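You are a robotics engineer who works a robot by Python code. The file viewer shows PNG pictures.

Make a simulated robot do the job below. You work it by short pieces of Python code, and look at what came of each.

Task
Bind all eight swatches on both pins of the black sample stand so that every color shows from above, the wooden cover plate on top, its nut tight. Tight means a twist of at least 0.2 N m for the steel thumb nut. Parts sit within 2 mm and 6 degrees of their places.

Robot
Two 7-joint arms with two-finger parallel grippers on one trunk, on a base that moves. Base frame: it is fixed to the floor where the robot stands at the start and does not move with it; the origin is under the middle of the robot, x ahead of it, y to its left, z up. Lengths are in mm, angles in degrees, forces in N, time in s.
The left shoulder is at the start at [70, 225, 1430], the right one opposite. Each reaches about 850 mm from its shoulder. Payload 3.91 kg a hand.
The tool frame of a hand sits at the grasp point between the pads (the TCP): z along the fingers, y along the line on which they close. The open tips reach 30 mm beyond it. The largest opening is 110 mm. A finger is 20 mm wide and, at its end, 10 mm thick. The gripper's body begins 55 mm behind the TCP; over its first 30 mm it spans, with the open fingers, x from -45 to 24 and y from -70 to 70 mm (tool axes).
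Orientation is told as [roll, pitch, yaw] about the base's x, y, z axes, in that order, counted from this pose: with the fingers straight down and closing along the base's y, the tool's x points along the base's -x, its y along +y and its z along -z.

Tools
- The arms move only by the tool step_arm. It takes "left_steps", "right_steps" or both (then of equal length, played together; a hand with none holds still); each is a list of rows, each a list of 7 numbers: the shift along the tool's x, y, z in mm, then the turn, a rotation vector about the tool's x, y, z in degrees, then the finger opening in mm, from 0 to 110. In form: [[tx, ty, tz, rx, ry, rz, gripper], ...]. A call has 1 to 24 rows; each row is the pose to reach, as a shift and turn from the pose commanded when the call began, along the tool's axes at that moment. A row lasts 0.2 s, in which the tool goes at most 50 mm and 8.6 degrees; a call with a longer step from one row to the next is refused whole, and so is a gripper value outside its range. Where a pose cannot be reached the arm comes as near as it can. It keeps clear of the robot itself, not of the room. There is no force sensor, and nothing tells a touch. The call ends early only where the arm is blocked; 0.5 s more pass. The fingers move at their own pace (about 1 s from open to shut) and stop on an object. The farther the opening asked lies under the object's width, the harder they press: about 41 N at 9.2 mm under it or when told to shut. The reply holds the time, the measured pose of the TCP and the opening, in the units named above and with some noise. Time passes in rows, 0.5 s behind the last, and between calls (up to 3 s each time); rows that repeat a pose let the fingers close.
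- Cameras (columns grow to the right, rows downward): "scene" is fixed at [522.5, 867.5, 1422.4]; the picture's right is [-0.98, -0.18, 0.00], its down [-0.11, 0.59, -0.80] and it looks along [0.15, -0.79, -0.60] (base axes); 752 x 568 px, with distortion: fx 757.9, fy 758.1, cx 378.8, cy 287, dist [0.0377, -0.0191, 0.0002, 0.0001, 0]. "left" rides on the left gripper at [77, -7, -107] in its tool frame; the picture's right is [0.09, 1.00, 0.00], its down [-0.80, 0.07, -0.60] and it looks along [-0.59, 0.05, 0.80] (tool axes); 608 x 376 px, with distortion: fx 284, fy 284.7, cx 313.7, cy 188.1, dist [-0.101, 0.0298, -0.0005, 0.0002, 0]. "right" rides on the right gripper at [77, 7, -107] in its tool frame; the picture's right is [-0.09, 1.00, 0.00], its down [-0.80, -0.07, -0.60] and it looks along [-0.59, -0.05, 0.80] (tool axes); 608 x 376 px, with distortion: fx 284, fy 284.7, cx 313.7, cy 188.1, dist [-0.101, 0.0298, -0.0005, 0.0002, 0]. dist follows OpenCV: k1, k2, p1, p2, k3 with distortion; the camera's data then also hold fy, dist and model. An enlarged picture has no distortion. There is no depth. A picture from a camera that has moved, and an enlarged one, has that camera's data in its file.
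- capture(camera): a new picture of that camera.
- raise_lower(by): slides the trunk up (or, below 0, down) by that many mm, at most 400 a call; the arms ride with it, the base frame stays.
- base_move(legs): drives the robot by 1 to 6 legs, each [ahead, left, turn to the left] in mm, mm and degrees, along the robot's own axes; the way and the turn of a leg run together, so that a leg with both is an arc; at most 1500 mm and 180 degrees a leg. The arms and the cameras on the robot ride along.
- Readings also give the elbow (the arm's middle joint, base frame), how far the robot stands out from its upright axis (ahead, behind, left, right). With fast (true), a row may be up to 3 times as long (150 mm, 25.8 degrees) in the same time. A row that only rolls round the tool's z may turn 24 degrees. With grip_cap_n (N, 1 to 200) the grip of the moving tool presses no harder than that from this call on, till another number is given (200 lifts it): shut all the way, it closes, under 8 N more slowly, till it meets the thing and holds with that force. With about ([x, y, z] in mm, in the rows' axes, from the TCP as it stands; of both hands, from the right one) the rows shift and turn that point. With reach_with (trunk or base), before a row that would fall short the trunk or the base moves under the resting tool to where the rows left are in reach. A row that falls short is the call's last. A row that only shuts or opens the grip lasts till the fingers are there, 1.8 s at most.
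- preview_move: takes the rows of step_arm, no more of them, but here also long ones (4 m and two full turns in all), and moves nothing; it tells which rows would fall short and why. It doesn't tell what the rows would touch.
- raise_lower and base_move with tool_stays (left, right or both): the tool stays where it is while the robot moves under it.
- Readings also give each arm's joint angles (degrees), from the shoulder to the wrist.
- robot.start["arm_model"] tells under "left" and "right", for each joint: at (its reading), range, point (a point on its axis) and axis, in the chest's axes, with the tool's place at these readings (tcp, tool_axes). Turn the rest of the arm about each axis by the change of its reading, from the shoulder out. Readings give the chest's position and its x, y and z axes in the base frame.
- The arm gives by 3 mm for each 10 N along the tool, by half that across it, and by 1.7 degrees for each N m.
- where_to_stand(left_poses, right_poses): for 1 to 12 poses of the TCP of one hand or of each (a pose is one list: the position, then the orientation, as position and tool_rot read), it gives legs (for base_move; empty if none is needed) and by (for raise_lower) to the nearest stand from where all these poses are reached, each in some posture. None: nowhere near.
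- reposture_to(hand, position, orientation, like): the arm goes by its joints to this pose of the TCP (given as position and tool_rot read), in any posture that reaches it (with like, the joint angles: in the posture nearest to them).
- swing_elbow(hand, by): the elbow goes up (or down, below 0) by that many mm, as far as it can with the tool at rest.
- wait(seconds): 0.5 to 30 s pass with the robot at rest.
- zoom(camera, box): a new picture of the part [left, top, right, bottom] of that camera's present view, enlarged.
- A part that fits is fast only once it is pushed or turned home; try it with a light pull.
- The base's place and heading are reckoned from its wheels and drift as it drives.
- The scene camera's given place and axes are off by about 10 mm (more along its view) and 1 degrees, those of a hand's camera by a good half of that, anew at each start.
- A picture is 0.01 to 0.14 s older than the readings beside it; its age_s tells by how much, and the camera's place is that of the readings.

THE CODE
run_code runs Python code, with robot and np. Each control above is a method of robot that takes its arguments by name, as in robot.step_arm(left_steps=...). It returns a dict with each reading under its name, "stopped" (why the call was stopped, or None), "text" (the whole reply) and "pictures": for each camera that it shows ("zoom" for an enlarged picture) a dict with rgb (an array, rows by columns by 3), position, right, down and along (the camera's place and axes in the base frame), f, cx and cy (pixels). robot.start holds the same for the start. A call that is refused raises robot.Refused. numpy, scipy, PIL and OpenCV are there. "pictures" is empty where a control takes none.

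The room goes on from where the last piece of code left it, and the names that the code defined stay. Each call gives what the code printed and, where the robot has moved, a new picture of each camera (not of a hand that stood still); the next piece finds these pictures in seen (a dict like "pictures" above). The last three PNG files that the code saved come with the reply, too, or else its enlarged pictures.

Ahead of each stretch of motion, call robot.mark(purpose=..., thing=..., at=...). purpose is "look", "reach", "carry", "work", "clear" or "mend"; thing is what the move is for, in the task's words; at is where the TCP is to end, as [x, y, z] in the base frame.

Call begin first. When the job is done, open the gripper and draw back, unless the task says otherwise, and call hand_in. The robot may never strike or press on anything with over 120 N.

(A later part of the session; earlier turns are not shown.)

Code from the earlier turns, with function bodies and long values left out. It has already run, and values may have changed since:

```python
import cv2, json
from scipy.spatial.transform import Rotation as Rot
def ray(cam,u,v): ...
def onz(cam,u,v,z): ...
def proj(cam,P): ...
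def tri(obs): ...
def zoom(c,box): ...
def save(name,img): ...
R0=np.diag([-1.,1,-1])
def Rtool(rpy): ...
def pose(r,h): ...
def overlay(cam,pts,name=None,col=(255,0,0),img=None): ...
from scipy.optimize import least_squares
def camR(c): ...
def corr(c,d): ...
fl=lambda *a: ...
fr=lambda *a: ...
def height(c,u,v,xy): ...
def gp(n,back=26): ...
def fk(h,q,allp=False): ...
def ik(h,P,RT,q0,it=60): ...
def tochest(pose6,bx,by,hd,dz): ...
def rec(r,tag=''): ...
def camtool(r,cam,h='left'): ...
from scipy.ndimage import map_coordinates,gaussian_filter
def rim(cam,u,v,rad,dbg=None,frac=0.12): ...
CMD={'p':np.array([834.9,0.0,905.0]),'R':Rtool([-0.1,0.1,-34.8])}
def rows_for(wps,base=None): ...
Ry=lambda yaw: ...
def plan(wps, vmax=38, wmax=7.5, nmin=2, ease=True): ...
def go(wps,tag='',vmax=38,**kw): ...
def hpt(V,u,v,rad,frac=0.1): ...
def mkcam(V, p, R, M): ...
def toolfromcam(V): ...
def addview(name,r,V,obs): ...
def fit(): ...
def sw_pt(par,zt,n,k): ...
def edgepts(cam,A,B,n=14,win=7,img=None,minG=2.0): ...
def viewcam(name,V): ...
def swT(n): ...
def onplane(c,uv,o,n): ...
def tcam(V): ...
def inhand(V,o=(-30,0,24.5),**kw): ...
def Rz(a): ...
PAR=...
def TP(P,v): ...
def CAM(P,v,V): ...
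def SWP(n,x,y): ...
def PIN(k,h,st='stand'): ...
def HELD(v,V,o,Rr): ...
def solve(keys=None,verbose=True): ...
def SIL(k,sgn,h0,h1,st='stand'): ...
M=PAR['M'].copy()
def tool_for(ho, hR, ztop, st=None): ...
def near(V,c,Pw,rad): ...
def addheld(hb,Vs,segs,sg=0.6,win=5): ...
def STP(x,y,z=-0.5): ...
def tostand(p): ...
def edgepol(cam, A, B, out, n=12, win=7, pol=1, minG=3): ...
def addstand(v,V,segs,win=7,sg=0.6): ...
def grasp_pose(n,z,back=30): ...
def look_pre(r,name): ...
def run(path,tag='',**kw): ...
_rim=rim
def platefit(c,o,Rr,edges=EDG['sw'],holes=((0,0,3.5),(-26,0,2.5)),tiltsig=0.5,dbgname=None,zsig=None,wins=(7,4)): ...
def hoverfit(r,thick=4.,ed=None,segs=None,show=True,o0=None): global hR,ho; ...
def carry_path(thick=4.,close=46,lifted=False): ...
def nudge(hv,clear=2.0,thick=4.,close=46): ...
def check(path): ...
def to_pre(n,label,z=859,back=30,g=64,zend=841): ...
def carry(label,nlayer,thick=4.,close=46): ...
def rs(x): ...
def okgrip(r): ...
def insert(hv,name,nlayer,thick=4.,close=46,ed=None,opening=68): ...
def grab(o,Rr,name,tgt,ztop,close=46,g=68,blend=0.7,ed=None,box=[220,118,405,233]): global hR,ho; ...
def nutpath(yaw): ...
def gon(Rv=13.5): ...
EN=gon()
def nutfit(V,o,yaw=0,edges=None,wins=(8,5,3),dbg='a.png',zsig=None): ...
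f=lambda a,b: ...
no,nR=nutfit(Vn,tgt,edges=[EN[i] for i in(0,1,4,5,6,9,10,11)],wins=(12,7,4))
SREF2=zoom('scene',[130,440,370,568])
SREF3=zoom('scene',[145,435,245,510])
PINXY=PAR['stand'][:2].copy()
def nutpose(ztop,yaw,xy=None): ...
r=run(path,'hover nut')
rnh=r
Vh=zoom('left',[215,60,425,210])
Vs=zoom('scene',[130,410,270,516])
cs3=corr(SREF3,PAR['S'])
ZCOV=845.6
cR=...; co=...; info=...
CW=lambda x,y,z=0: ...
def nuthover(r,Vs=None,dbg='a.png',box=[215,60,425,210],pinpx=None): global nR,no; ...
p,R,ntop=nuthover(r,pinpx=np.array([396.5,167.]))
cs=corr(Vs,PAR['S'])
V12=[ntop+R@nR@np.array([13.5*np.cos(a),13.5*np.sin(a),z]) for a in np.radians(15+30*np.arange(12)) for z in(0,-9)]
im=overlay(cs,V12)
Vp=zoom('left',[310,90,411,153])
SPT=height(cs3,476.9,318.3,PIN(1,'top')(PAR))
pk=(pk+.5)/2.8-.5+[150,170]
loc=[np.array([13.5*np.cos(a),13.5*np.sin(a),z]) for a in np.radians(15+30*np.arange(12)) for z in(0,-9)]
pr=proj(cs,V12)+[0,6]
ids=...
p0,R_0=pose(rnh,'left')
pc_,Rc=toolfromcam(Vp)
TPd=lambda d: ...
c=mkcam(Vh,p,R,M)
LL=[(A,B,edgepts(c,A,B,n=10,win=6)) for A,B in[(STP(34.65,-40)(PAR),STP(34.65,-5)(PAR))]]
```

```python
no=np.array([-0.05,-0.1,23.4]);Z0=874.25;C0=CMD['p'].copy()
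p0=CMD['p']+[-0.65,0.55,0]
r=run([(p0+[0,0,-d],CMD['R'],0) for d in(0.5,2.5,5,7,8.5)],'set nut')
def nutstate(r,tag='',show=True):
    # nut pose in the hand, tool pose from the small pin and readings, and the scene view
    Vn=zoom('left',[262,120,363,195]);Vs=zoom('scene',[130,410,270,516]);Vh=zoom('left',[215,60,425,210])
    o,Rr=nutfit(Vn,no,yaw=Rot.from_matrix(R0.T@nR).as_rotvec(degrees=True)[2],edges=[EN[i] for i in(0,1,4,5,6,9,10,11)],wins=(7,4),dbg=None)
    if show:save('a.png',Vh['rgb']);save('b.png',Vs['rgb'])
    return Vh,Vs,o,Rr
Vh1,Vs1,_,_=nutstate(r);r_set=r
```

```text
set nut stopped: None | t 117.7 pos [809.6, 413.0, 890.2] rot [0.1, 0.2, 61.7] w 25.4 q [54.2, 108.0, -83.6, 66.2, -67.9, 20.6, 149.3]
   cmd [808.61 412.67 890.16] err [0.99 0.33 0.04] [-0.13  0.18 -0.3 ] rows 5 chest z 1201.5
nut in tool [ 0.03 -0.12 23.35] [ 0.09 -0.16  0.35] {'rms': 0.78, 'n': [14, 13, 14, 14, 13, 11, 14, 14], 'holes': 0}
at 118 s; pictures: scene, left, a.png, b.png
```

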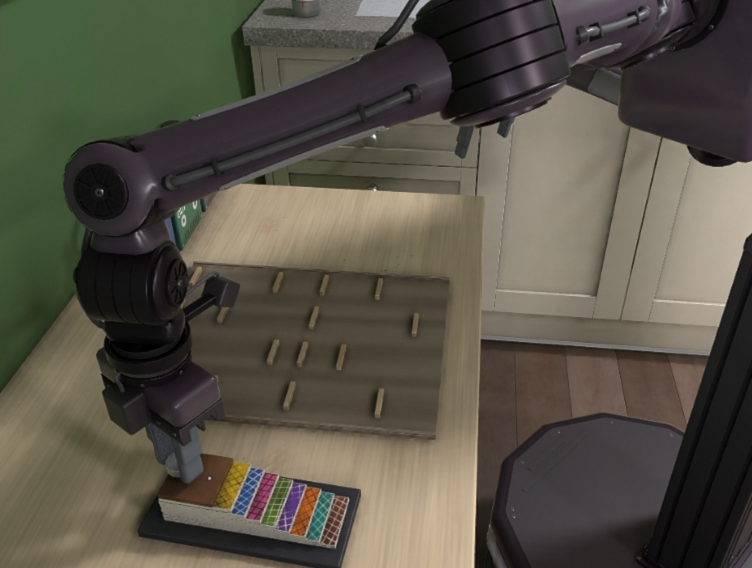

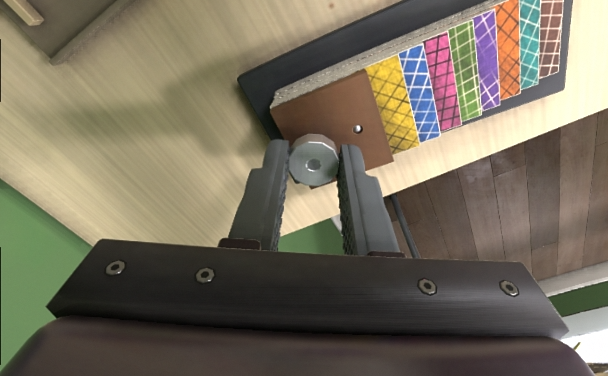

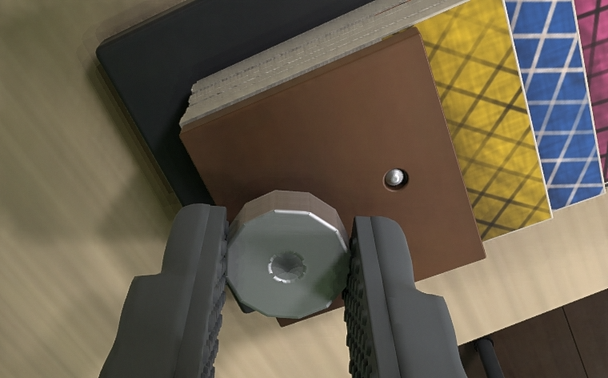

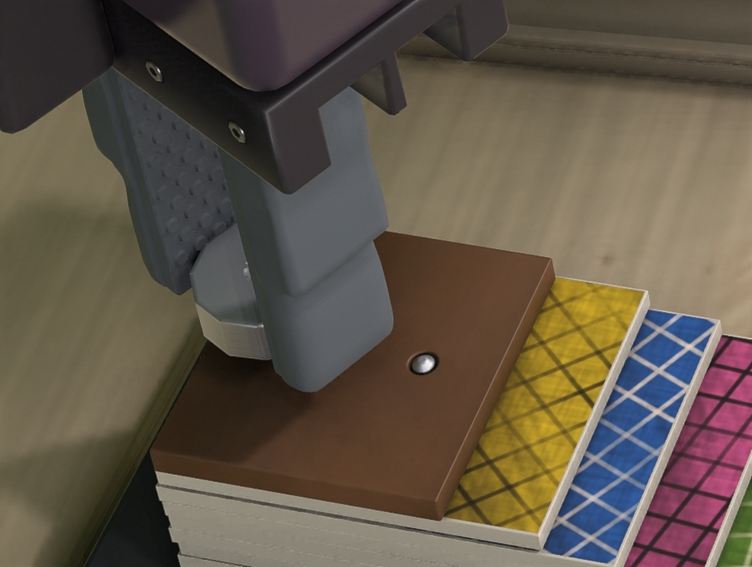

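```python
p0=CMD['p'].copy()
r=run([(p0+[0,0,-d],CMD['R'],0) for d in(2,4,5.5)],'set nut 2')
Vh2,Vs2,_,_=nutstate(r);r_set2=r
def nutscene(Vs,pk,ids,yaw):
    cs=corr(Vs,PAR['S'])
    f=lambda x:np.r_[((proj(cs,[np.r_[PINXY+x[:2],x[2]]+Rz(yaw)@loc[i] for i in ids])-pk)/1.0).ravel(),x[:2]/0.2]
    s=least_squares(f,[0,0,862.]);return s.x,s.fun
save('c.png',cv2.resize(np.hstack([Vs1['rgb'][240:400,180:320],Vs2['rgb'][240:400,180:320]]),None,fx=3,fy=3,interpolation=cv2.INTER_CUBIC))
```

```text
set nut 2 stopped: None | t 118.5 pos [807.8, 413.3, 887.2] rot [0.1, 0.0, 61.7] w 25.4 q [54.2, 107.6, -84.2, 66.0, -67.3, 20.6, 149.5]
   cmd [808.61 412.67 884.66] err [-0.81  0.63  2.54] [ 0.05  0.09 -0.3 ] rows 3 chest z 1200.7
nut in tool [ 0.04 -0.11 23.35] [ 0.1  -0.24  0.33] {'rms': 1.03, 'n': [14, 12, 14, 14, 14, 10, 14, 14], 'holes': 0}
at 119 s; pictures: scene, a.png, b.png, c.png
```

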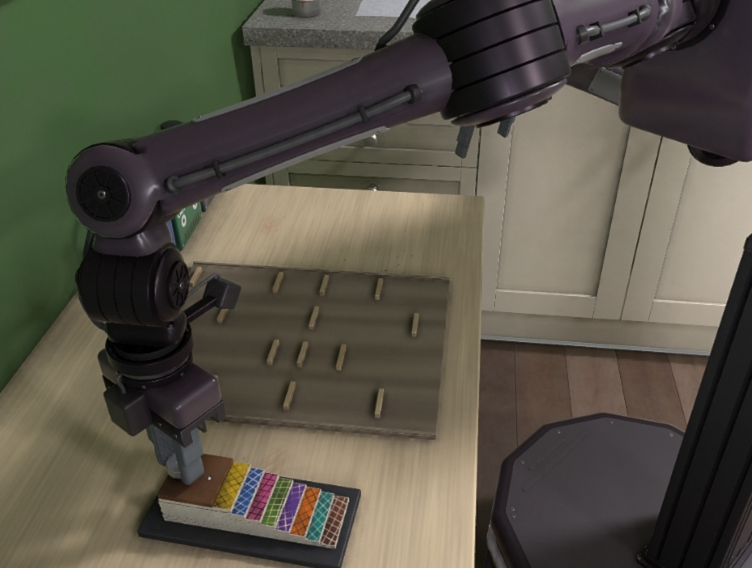

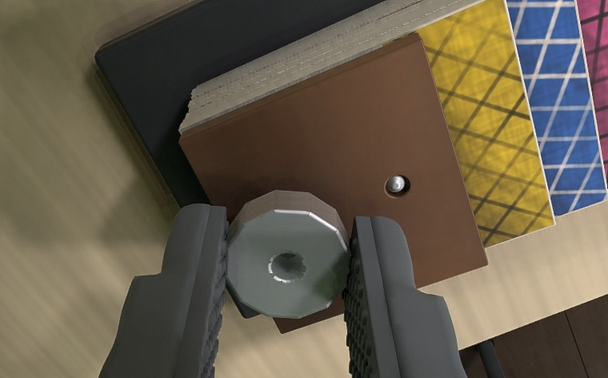

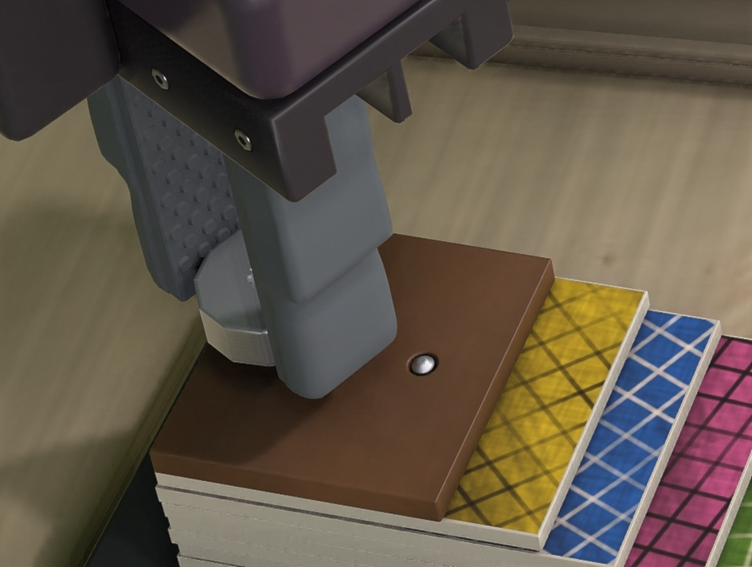

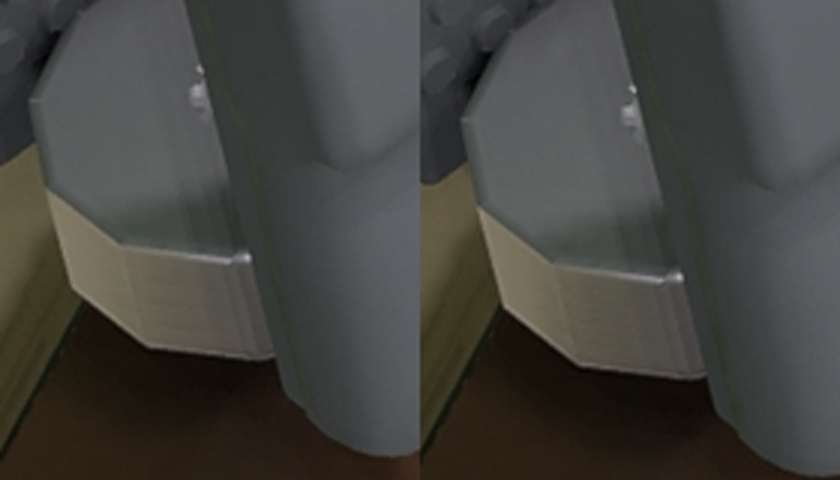

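```python
def roll_rows(total,dz=0.,g=0,step=22,dxy=(0,0)):
    # pure rolls about the tool's z (clockwise from above if positive); the small shift rides in the first row
    sgn=np.sign(total);T=abs(total);first=min(8,T);n=int(np.ceil((T-first)/step));a=[first]+list(first+(T-first)*np.arange(1,n+1)/max(n,1))
    return [[dxy[0],dxy[1],dz,0,0,float(sgn*x),g] for x in a]
def do_rows(rows,tag='',**kw):
    pv=robot.preview_move(left_steps=rows)['text']
    if 'every row' not in pv:print(pv);raise RuntimeError('reach')
    r=robot.step_arm(left_steps=rows,**kw);rec(r,tag);p,R=pose(r,'left')
    if r['stopped'] or 'out of reach' in r['text']:
        print(r['text']);CMD['p'],CMD['R']=p,R;raise RuntimeError('stopped')
    l=rows[-1];CMD['p']=CMD['p']+CMD['R']@np.array(l[:3],float);CMD['R']=CMD['R']@Rot.from_rotvec(l[3:6],degrees=True).as_matrix();CMD['g']=l[6]
    print('   cmd',CMD['p'],'err',p-CMD['p'],Rot.from_matrix(R@CMD['R'].T).as_rotvec(degrees=True),[l for l in r['text'].split('\n') if 'allow' in l])
    return r
pk2=(np.array([(466,120),(479,208),(553,262),(664,277),(504,308),(580,366),(688,378)])-[420,0]+.5)/3-.5+[180,240]
print(nutscene(Vs2,pk2,ids,61.8))
robot.mark(purpose='work',thing='steel thumb nut',at=[810,411,885])
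r=do_rows(roll_rows(180,dz=-1.0),'turn 180')
Vh3,Vs3,_,_=nutstate(r)
save('c.png',cv2.resize(np.hstack([Vs2['rgb'][240:400,180:320],Vs3['rgb'][240:400,180:320]]),None,fx=3,fy=3,interpolation=cv2.INTER_CUBIC))
```

```text
(array([  0.06,   0.02, 862.98]), array([-1.93, -0.11, -0.5 , -0.76,  0.06,  0.67,  1.  ,  0.32,  0.15, -0.35, -0.1 , -0.23,  1.57,  0.43,  0.29,  0.1 ]))
turn 180 stopped: None | t 120.8 pos [809.4, 411.2, 886.4] rot [-0.1, -0.5, -118.1] w 25.4 q [14.3, 113.1, -70.1, 72.8, -41.6, 36.3, -11.5]
   cmd [808.61 412.67 885.66] err [ 0.79 -1.47  0.74] [-0.39  0.32 -0.1 ] ["left joints allow a turn about the tool's z of: [230.0, -210.0]"]
nut in tool [-2.35 -0.21 27.19] [-0.33 -3.18 -0.27] {'rms': 2.53, 'n': [14, 14, 14, 14, 14, 14, 14, 14], 'holes': 0}
at 121 s; pictures: scene, left, a.png, b.png, c.png
```

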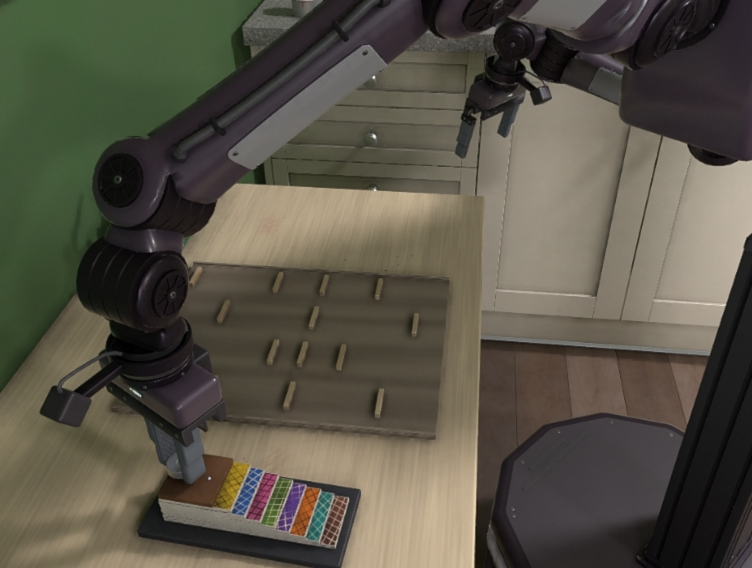

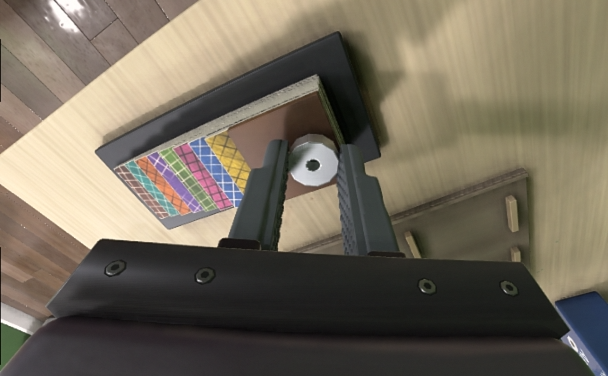

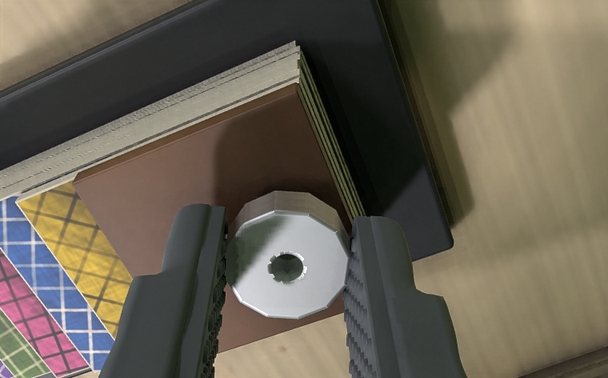

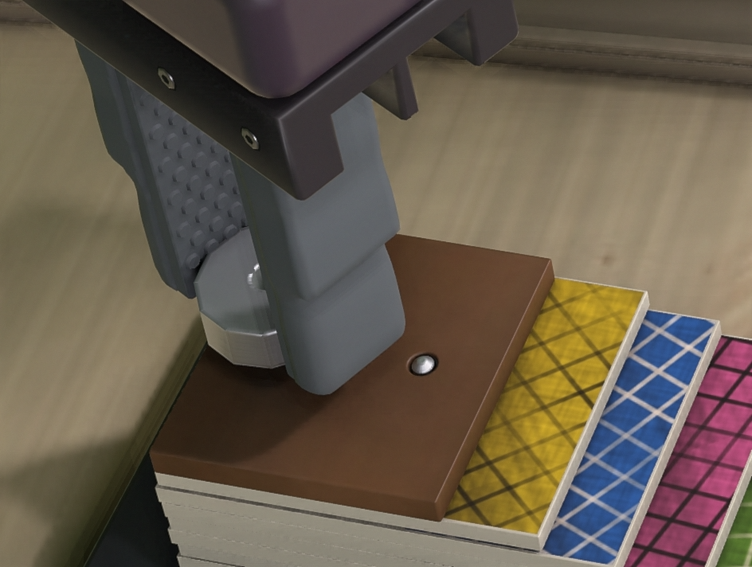

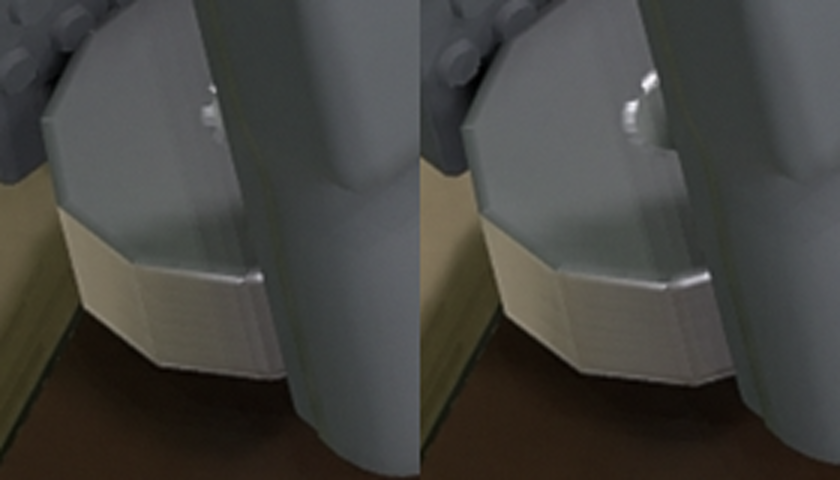

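```python
def cmp(Va,Vb,n='c.png'):save(n,cv2.resize(np.hstack([Va['rgb'][240:400,180:320],Vb['rgb'][240:400,180:320]]),None,fx=3,fy=3,interpolation=cv2.INTER_CUBIC))
def shift(Va,Vb,box):
    x0,y0,x1,y1=box;g=lambda V:cv2.GaussianBlur(V['rgb'].astype(np.float32).mean(2),(0,0),1.0)
    G=lambda V:np.hypot(*np.gradient(g(V))).astype(np.float32)
    res=cv2.matchTemplate(G(Vb)[y0-14:y1+14,x0-14:x1+14],G(Va)[y0:y1,x0:x1],cv2.TM_CCOEFF_NORMED);_,m,_,(i,j)=cv2.minMaxLoc(res)
    if not(0<i<28 and 0<j<28):return np.array([i-14.,j-14.]),m
    q=lambda a,b,c:0.5*(a-c)/(a-2*b+c)
    return np.array([i-14+q(*res[j,i-1:i+2]),j-14+q(*res[j-1:j+2,i])]),round(m,2)
NB=(192,300,255,372);SB=(600,280,735,380)
print('nut',shift(Vs2,Vs3,NB),'stack',shift(Vs2,Vs3,SB))
r=do_rows(roll_rows(180,dz=0.6),'turn 360')
Vh4,Vs4,_,_=nutstate(r);cmp(Vs2,Vs4);print('nut',shift(Vs2,Vs4,NB),'stack',shift(Vs2,Vs4,SB))
```

```text
nut (array([0.28, 1.82], dtype=float32), 0.95) stack (array([-0.06,  0.02], dtype=float32), 1.0)
turn 360 stopped: None | t 122.9 pos [809.3, 413.6, 885.2] rot [0.2, -0.2, 61.3] w 25.4 q [-31.4, 123.9, -69.1, 77.1, 18.0, 40.5, -150.0]
   cmd [808.61 412.67 885.06] err [0.69 0.93 0.14] [ 0.27  0.08 -0.7 ] ["left joints allow a turn about the tool's z of: [50.0, -360.0]"]
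nut in tool [-0.2  -0.08 23.37] [ 0.03 -0.22  0.54] {'rms': 0.95, 'n': [14, 13, 14, 14, 14, 13, 14, 14], 'holes': 0}
nut (array([0.96, 3.96], dtype=float32), 0.95) stack (array([-0.14, -0.01], dtype=float32), 0.99)
at 123 s; pictures: scene, left, a.png, b.png, c.png
```

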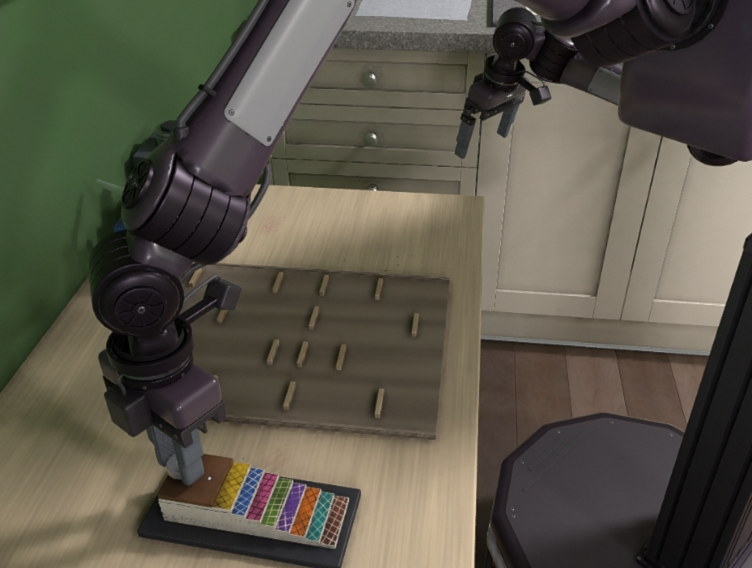

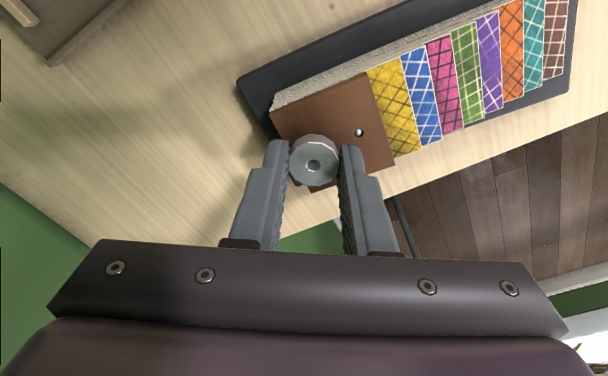

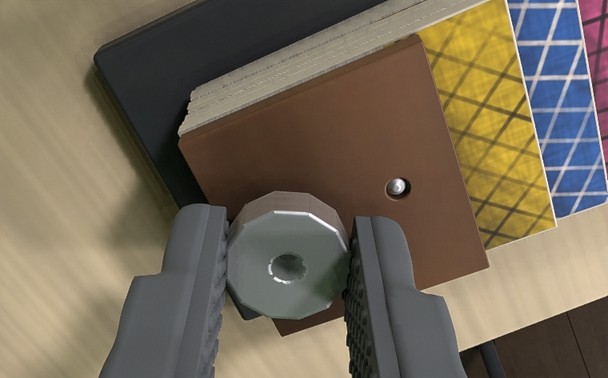

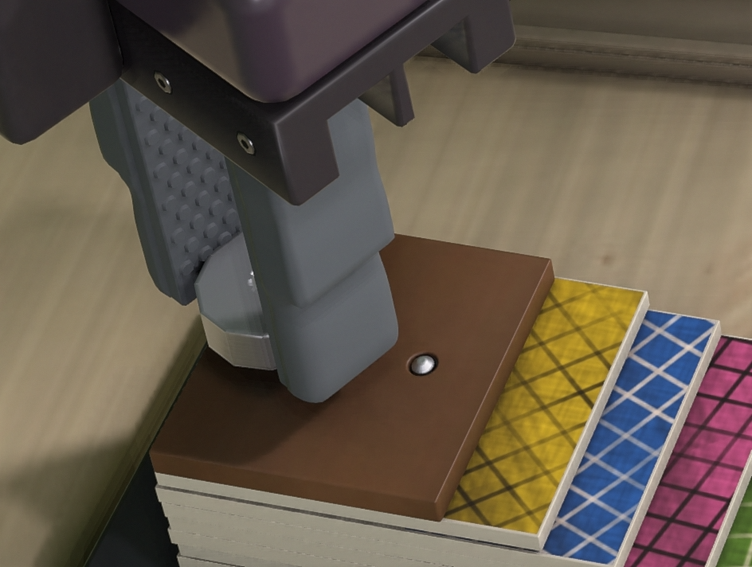

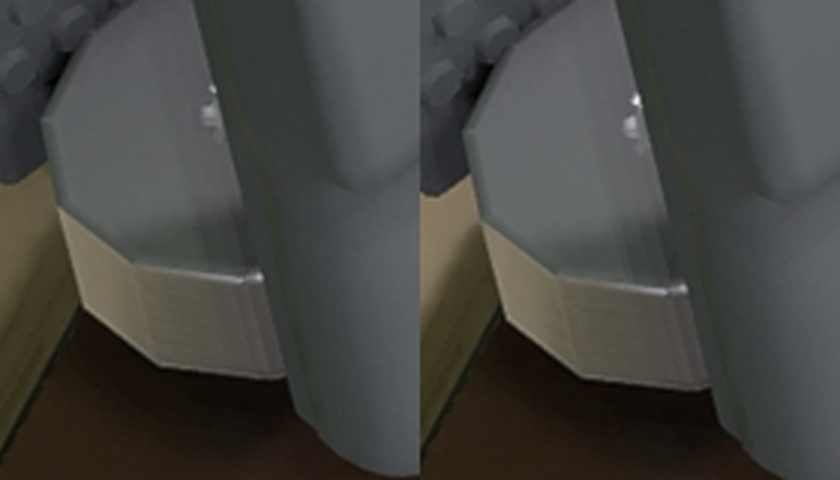

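```python
robot.mark(purpose='work',thing='steel thumb nut',at=[810,411,885])
rows=[[0,0,0,0,0,0,40]]+roll_rows(-360,dz=-0.4,g=40,step=23.5)
print(len(rows));r=do_rows(rows,'wind back')
Vh5,Vs5,o,Rr=nutstate(r);print('nut',shift(Vs2,Vs5,NB),'stack',shift(Vs2,Vs5,SB))
```

```text
17
wind back stopped: None | t 127.2 pos [808.5, 412.0, 884.0] rot [0.1, 0.3, 62.0] w 40.4 q [54.9, 107.7, -84.8, 66.2, -67.3, 20.6, 149.9]
   cmd [808.61 412.67 885.46] err [-0.11 -0.67 -1.46] [-0.22  0.23 -0.  ] ["left joints allow a turn about the tool's z of: [360.0, -30.0]"]
nut in tool [ 2.87 -0.49 18.76] [-0.   -0.    0.44] {'rms': 0.67, 'n': [0, 13, 0, 1, 0, 12, 0, 0], 'holes': 0}
nut (array([0.93, 3.95], dtype=float32), 0.93) stack (array([-0.14, -0.02], dtype=float32), 0.99)
at 127 s; pictures: scene, left, a.png, b.png
```

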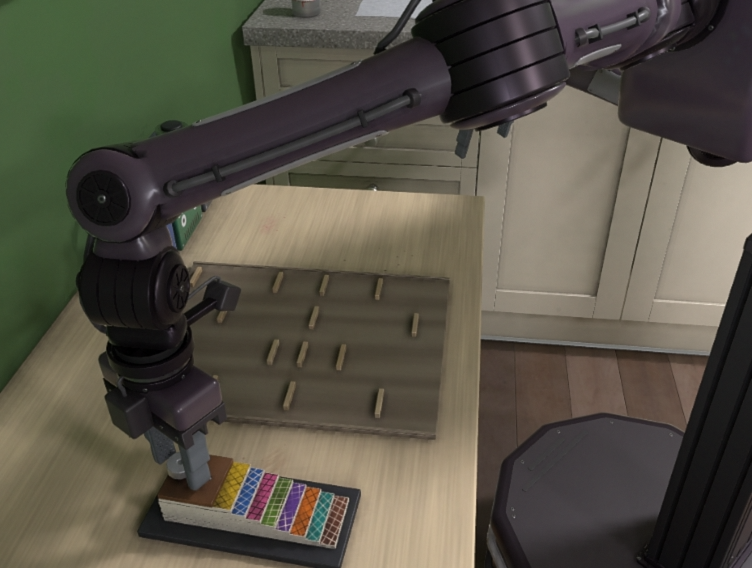

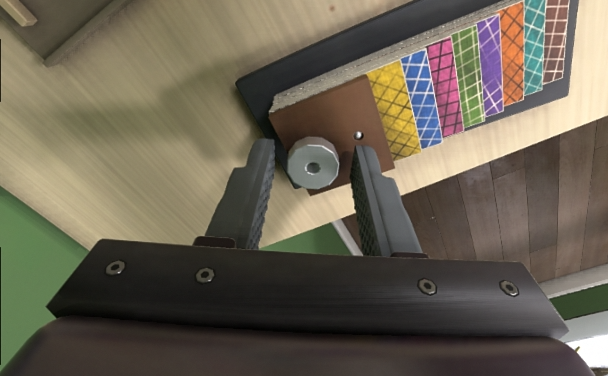

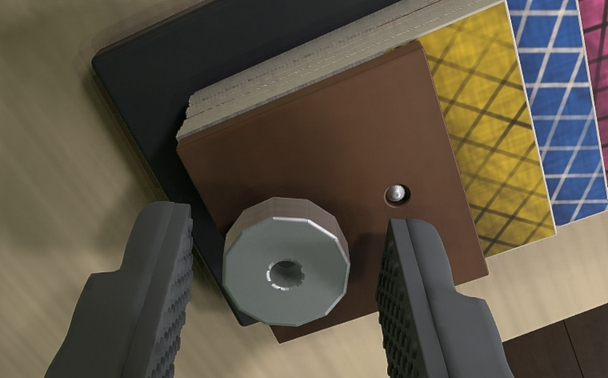

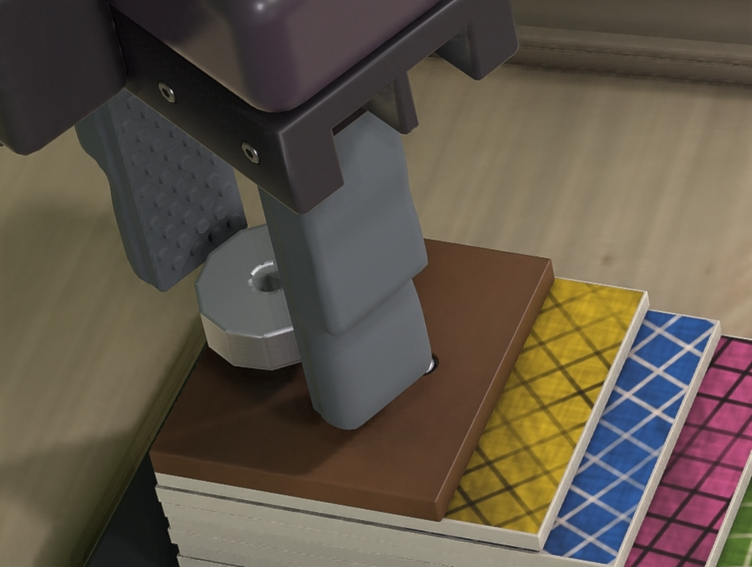

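```python
def nutopen(z0=22.5):
    Vn=zoom('left',[262,120,363,195]);c=tcam(Vn);best=None
    for dx in(-2,-1,0,1):
        o,Rr,info=platefit(c,np.array([dx,-0.3,z0]),R0.copy(),edges=EN,holes=(),wins=(12,7,4),tiltsig=0.1,zsig=3)
        sc=info['rms']+0.02*(168-sum(info['n']))
        if best is None or sc<best[0]:best=(sc,o,Rr,info)
    print('nut in tool',best[1],Rot.from_matrix(R0.T@best[2]).as_rotvec(degrees=True),best[3]);return best[1],best[2]
o,Rr=nutopen()
sh=(o-[-0.7,-0.3,o[2]])*0.7;print('shift',sh)
if np.linalg.norm(sh)<1.5 and 20<o[2]<25:
    rows=[[sh[0],sh[1],0,0,0,0,40],[sh[0],sh[1],0,0,0,0,0]]+roll_rows(360,dz=0.5,dxy=sh[:2],step=23.5)
    r=do_rows(rows,'turn 720',grip_cap_n=20)
    Vh6,Vs6,o,Rr=nutstate(r);cmp(Vs2,Vs6);print('nut',shift(Vs2,Vs6,NB),'stack',shift(Vs2,Vs6,SB))
```

```text
nut in tool [-0.81 -0.35 21.69] [-0.17 -0.73  0.02] {'rms': 0.91, 'n': [14, 14, 14, 12, 14, 14, 14, 14, 14, 14, 14, 14], 'holes': 0}
shift [-0.08 -0.03  0.  ]
turn 720 stopped: None | t 132.0 pos [808.6, 412.0, 884.0] rot [0.1, -0.2, 61.8] w 25.4 q [-30.3, 123.6, -68.9, 77.2, 16.2, 40.6, -151.0]
   cmd [808.68 412.72 884.96] err [-0.08 -0.72 -0.96] [ 0.22 -0.01 -0.2 ] ["left joints allow a turn about the tool's z of: [50.0, -360.0]"]
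nut in tool [-1.1  -0.01 23.3 ] [-0.   -0.01 -0.3 ] {'rms': 1.36, 'n': [13, 14, 0, 0, 0, 12, 0, 0], 'holes': 0}
nut (array([2.11, 7.98], dtype=float32), 0.93) stack (array([0.32, 0.46], dtype=float32), 0.96)
at 132 s; pictures: scene, left, a.png, b.png, c.png
```

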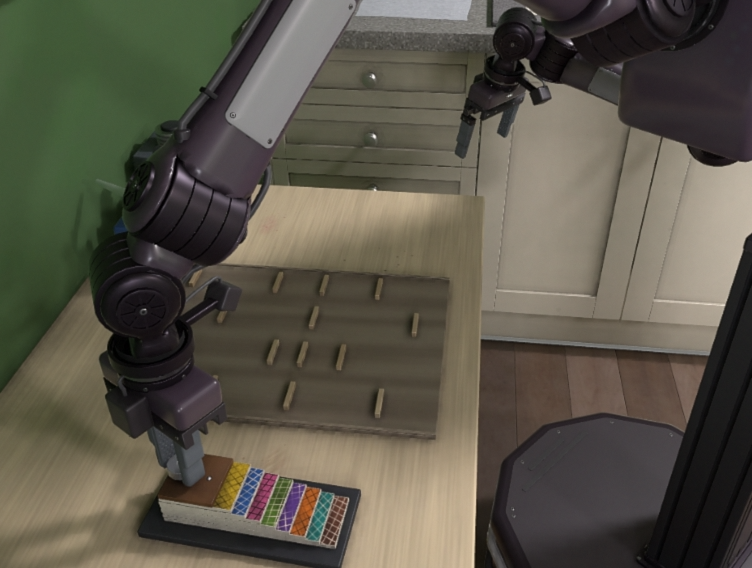

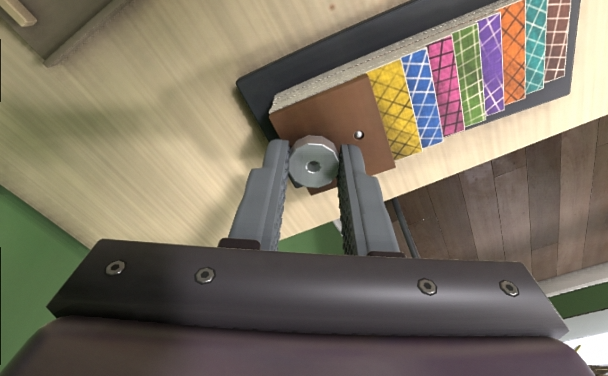

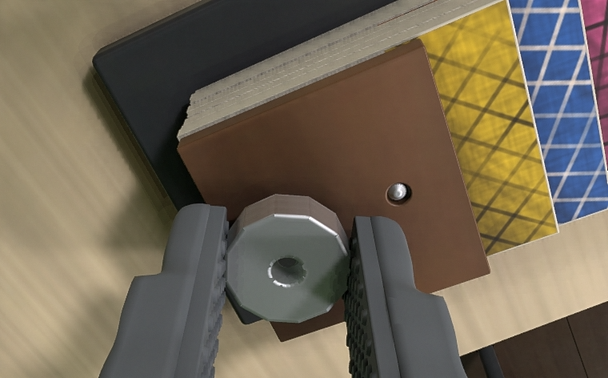

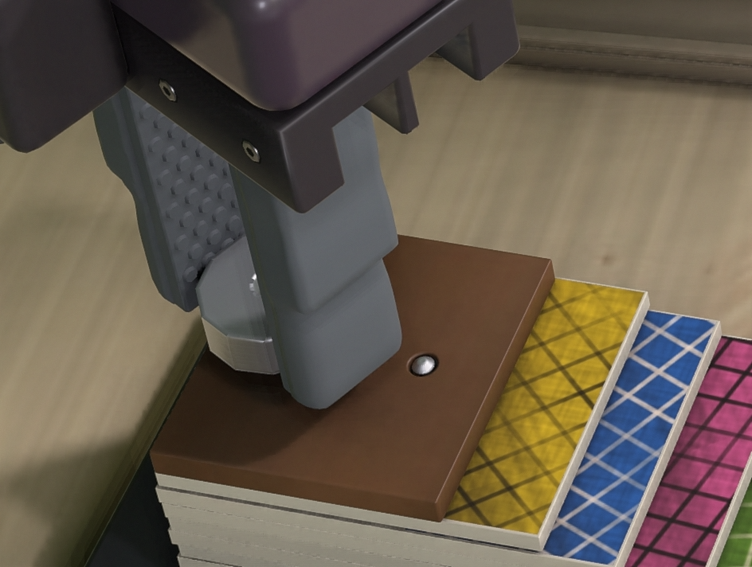

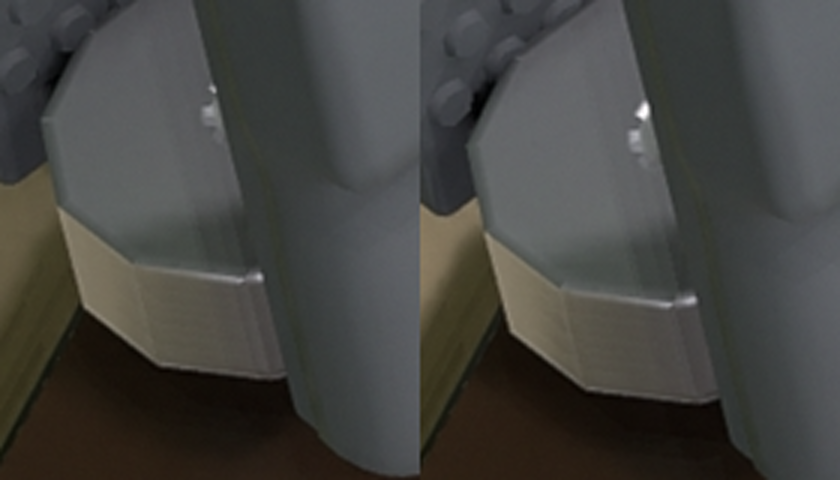

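```python
STB=(28,440,70,500)
rows=[[0,0,0,0,0,0,40]]+roll_rows(-360,dz=0,g=40,step=23.5)
r=do_rows(rows,'wind back')
o,Rr=nutopen()
sh=(o-[-0.7,-0.3,o[2]])*0.7;print('shift',sh)
Vs7=zoom('scene',[130,410,270,516]);SW0=zoom('scene',[130,440,370,568]);print('nut',shift(Vs2,Vs7,NB),'stack',shift(Vs2,Vs7,SB),'stand',shift(SREF2,SW0,(620,500,690,550)))
if np.linalg.norm(sh)<1.5 and 20<o[2]<25:
    rows=[[sh[0],sh[1],0,0,0,0,40],[sh[0],sh[1],0,0,0,0,0]]+roll_rows(180,dz=0.3,dxy=sh[:2],step=22)
    r=do_rows(rows,'turn 900',grip_cap_n=20)
    Vh8,Vs8,o,Rr=nutstate(r);cmp(Vs2,Vs8);SW1=zoom('scene',[130,440,370,568]);print('nut',shift(Vs2,Vs8,NB),'stack',shift(Vs2,Vs8,SB),'stand',shift(SREF2,SW1,(620,500,690,550)))
```

```text
wind back stopped: None | t 136.3 pos [809.2, 412.2, 886.0] rot [0.0, -0.4, 62.2] w 40.4 q [55.5, 108.1, -85.1, 66.8, -67.2, 19.9, 150.4]
   cmd [808.68 412.72 884.96] err [ 0.52 -0.52  1.04] [ 0.35 -0.19  0.2 ] ["left joints allow a turn about the tool's z of: [360.0, -30.0]"]
nut in tool [-0.33 -0.52 23.91] [-0.1  -0.24 -0.4 ] {'rms': 0.58, 'n': [14, 14, 14, 12, 14, 14, 14, 14, 14, 14, 14, 14], 'holes': 0}
shift [ 0.26 -0.15  0.  ]
nut (array([2.08, 7.95], dtype=float32), 0.92) stack (array([0.31, 0.45], dtype=float32), 0.96) stand (array([-0.04,  1.54], dtype=float32), 0.98)
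turn 900 stopped: None | t 139.9 pos [809.0, 411.5, 883.7] rot [-0.2, 0.0, -118.4] w 25.4 q [14.9, 113.5, -70.4, 73.7, -41.4, 35.3, -11.6]
   cmd [808.69 412.41 884.66] err [ 0.31 -0.91 -0.96] [ 0.09  0.18 -0.4 ] ["left joints allow a turn about the tool's z of: [230.0, -210.0]"]
nut in tool [-2.01 -0.31 24.79] [-1.19 -0.91 -1.11] {'rms': 1.55, 'n': [14, 14, 5, 14, 14, 14, 10, 0], 'holes': 0}
nut (array([ 2.65, 10.14], dtype=float32), 0.91) stack (array([0.11, 0.29], dtype=float32), 0.98) stand (array([0.05, 1.01], dtype=float32), 0.99)
at 140 s; pictures: scene, left, a.png, b.png, c.png
```

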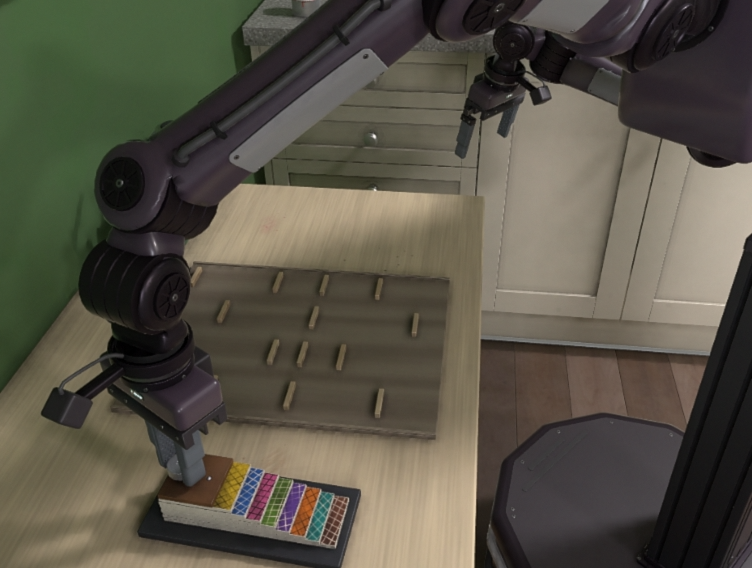

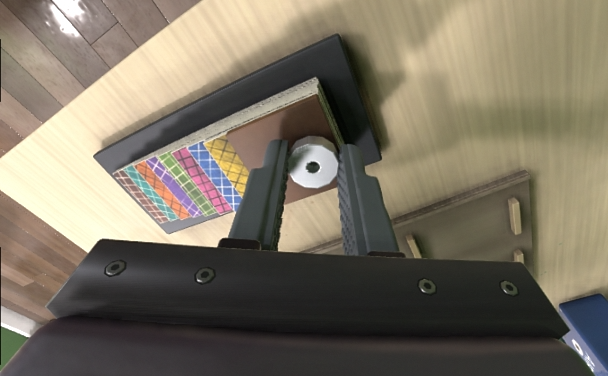

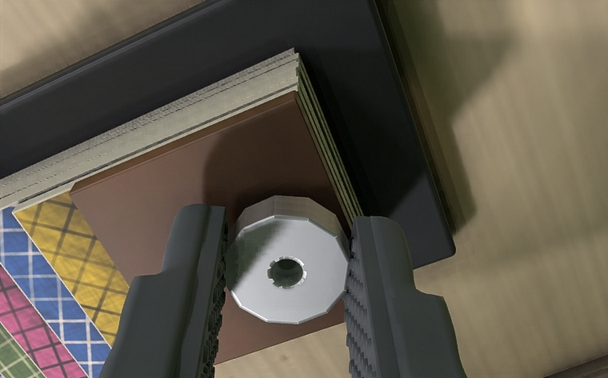

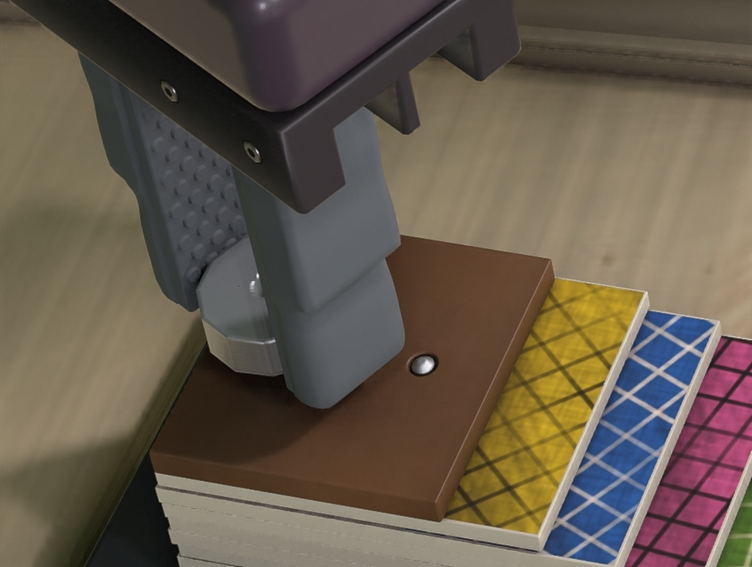

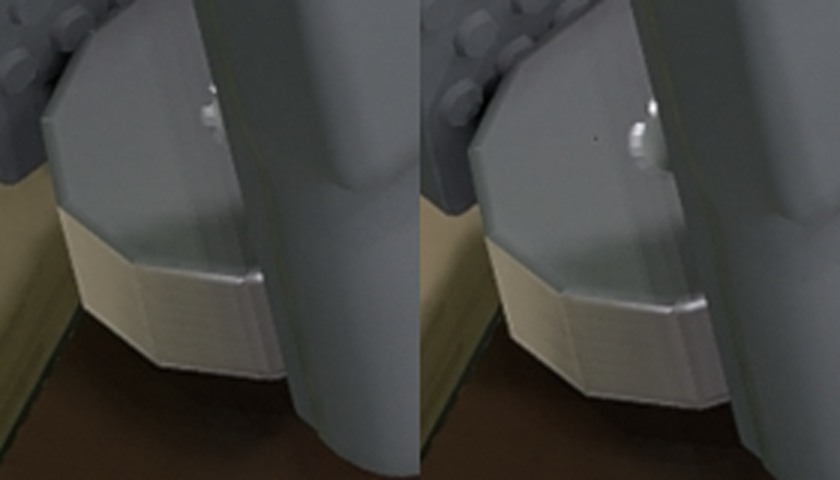

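```python
def standshift():
    V=zoom('scene',[130,440,370,568]);return shift(SREF2,V,(620,500,690,550)),V
def nutyaw(show=None):
    # the nut's turn against the fingers, from the direction of its edges in the hand picture
    Vn=zoom('left',[262,120,363,195]);c=tcam(Vn)
    xs=np.arange(-17,17,0.1);X,Y=np.meshgrid(xs,xs);P=np.c_[-X.ravel()-0.6,Y.ravel()-0.3,np.full(X.size,23.2)];uv=proj(c,P)
    g=gaussian_filter(map_coordinates(Vn['rgb'].astype(float).mean(2),[uv[:,1],uv[:,0]],order=1).reshape(X.shape),1.8)
    gy,gx=np.gradient(g);rr=np.hypot(X,Y);ang=np.arctan2(gy,gx);rad=np.arctan2(Y,X)
    m=(rr>12)&(rr<14.3)&(np.abs(Y)<10.5)&(np.abs(np.sin(ang-rad))<0.35)
    z=(np.hypot(gx,gy)**2*np.exp(12j*ang))[m].sum()/(np.hypot(gx,gy)**2)[m].sum()
    if show:save(show,Vn['rgb'])
    return round(np.degrees(np.angle(z))/12,2),round(abs(z),2)
print(nutyaw());TOT=900
def creep(n,deg=30,dz=0):
    global TOT
    for i in range(n):
        rows=[[0,0,dz,0,0,8,0],[0,0,dz,0,0,deg,0]] if (dz and i==0) else [[0,0,0,0,0,deg/2,0],[0,0,0,0,0,deg,0]]
        r=do_rows(rows,'turn %d'%(TOT+deg));TOT+=deg
        (sh,m),V=standshift();ny=nutyaw('a.png');ye=Rot.from_matrix(pose(r,'left')[1]@CMD['R'].T).as_rotvec(degrees=True)[2]
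        print('   stand',sh,m,'nut yaw',ny,'yaw lag %.2f'%ye)
        if m<0.85 or np.abs(sh-[0,1.2]).max()>2.5 or r['left_gripper_width']>25.7 or ye>0.5 or abs(ny[0])>2.5:print('SOMETHING');break
    save('b.png',V['rgb']);return r
r=creep(6,dz=1.5)
```

```text
(np.float64(0.21), np.float64(0.84))
turn 930 stopped: None | t 140.7 pos [809.0, 411.6, 883.6] rot [-0.2, -0.2, -148.3] w 25.4 q [9.1, 114.3, -69.3, 74.3, -35.9, 37.1, -37.5]
   cmd [808.69 412.41 883.16] err [ 0.31 -0.81  0.44] [ 0.06  0.28 -0.3 ] ["left joints allow a turn about the tool's z of: [200.0, -240.0]"]
   stand [0.04 0.97] 0.99 nut yaw (np.float64(0.09), np.float64(0.88)) yaw lag -0.30
turn 960 stopped: None | t 141.6 pos [809.1, 411.6, 883.5] rot [-0.2, -0.4, -178.5] w 25.4 q [0.5, 116.1, -67.6, 75.4, -27.4, 39.5, -61.7]
   cmd [808.69 412.41 883.16] err [ 0.41 -0.81  0.34] [ 0.19  0.41 -0.5 ] ["left joints allow a turn about the tool's z of: [170.0, -270.0]"]
   stand [0.01 0.87] 0.99 nut yaw (np.float64(-0.22), np.float64(0.84)) yaw lag -0.50
turn 990 stopped: None | t 142.3 pos [809.1, 411.7, 883.4] rot [-0.2, -0.3, 151.6] w 25.4 q [-6.9, 118.3, -67.5, 76.8, -17.5, 40.6, -84.5]
   cmd [808.69 412.41 883.16] err [ 0.41 -0.71  0.24] [ 0.32  0.17 -0.4 ] ["left joints allow a turn about the tool's z of: [140.0, -300.0]"]
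   stand [-0.02  0.77] 0.99 nut yaw (np.float64(0.27), np.float64(0.89)) yaw lag -0.40
turn 1020 stopped: None | t 143.1 pos [809.2, 411.7, 883.3] rot [0.2, -0.2, 121.5] w 25.4 q [-14.6, 120.0, -67.5, 77.2, -6.9, 41.7, -107.2]
   cmd [808.69 412.41 883.16] err [ 0.51 -0.71  0.14] [ 0.06  0.28 -0.5 ] ["left joints allow a turn about the tool's z of: [110.0, -330.0]"]
   stand [-0.03  0.73] 0.99 nut yaw (np.float64(0.31), np.float64(0.88)) yaw lag -0.50
turn 1050 stopped: None | t 143.8 pos [809.2, 411.7, 883.2] rot [0.1, -0.2, 91.4] w 25.4 q [-22.2, 121.8, -67.9, 77.5, 3.9, 41.5, -129.6]
   cmd [808.69 412.41 883.16] err [ 0.51 -0.71  0.04] [ 0.2   0.11 -0.6 ] ["left joints allow a turn about the tool's z of: [80.0, -360.0]"]
   stand [-0.04  0.69] 0.99 nut yaw (np.float64(0.25), np.float64(0.82)) yaw lag -0.60
turn 1080 stopped: None | t 144.5 pos [809.0, 411.4, 883.6] rot [0.2, -0.2, 61.7] w 25.4 q [-29.8, 123.2, -68.3, 77.1, 14.7, 40.7, -152.0]
   cmd [808.69 412.41 883.16] err [ 0.31 -1.01  0.44] [ 0.27  0.08 -0.3 ] ["left joints allow a turn about the tool's z of: [50.0, -360.0]"]
   stand [-0.06  0.66] 0.99 nut yaw (np.float64(0.63), np.float64(0.76)) yaw lag -0.30
at 144 s; pictures: scene, left, a.png, b.png
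```

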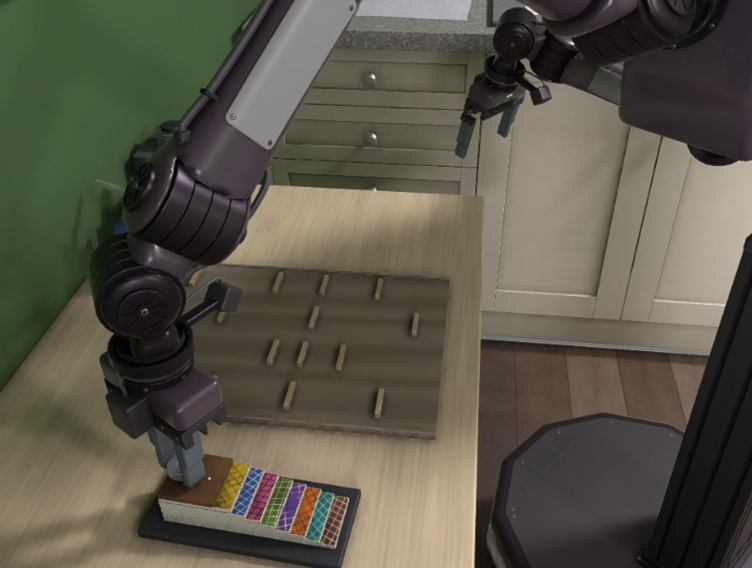

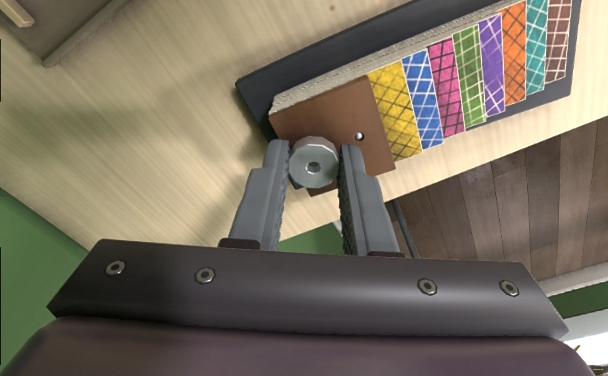

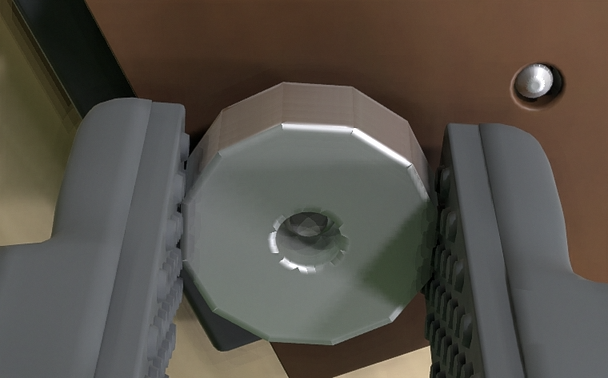

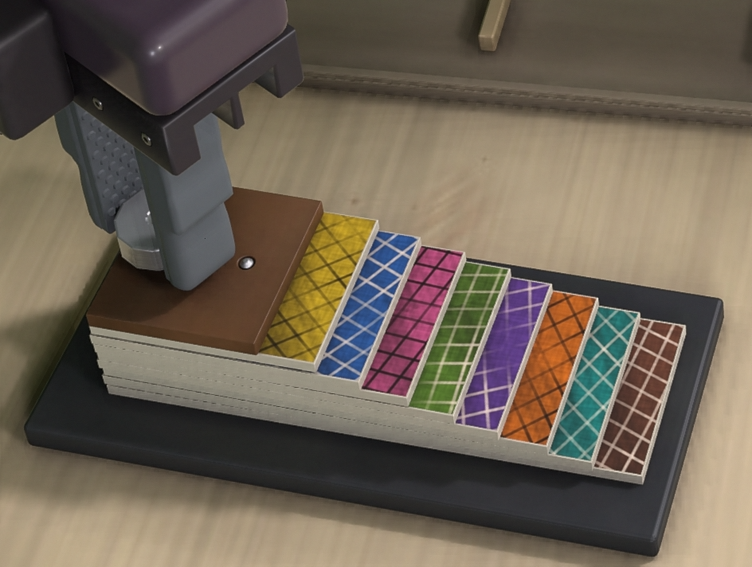

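```python
Vs9=zoom('scene',[130,410,270,516]);cmp(Vs6,Vs9);print('nut',shift(Vs6,Vs9,(194,308,257,380)),'stack',shift(Vs6,Vs9,SB),'vs start',shift(Vs2,Vs9,NB))
```

```text
nut (array([1.  , 3.75], dtype=float32), 0.95) stack (array([-0.38, -0.24], dtype=float32), 0.97) vs start (array([ 3.18, 11.74], dtype=float32), 0.91)
at 144 s; pictures: c.png
```

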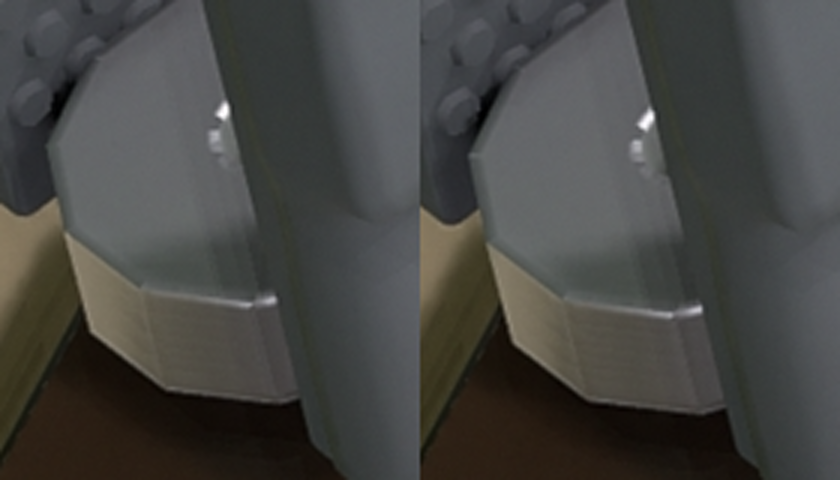

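```python
r=creep(2,deg=20)
```

```text
turn 1100 stopped: None | t 145.3 pos [809.1, 411.5, 883.6] rot [0.1, 0.4, 41.7] w 25.4 q [-39.5, 124.1, -68.8, 75.0, 28.0, 39.4, -162.5]
   cmd [808.69 412.41 883.16] err [ 0.41 -0.91  0.44] [-0.19  0.36 -0.3 ] ["left joints allow a turn about the tool's z of: [30.0, -360.0]"]
   stand [-0.08  0.6 ] 0.99 nut yaw (np.float64(0.3), np.float64(0.77)) yaw lag -0.30
turn 1120 stopped: None | t 146.0 pos [809.2, 411.4, 883.5] rot [0.0, 0.4, 21.7] w 25.4 q [-49.6, 125.5, -69.9, 72.9, 41.1, 35.8, -173.1]
   cmd [808.69 412.41 883.16] err [ 0.51 -1.01  0.34] [-0.15  0.37 -0.3 ] ["left joints allow a turn about the tool's z of: [10.0, -360.0]"]
   stand [-0.1   0.53] 0.99 nut yaw (np.float64(0.4), np.float64(0.76)) yaw lag -0.30
at 146 s; pictures: scene, left, a.png, b.png
```

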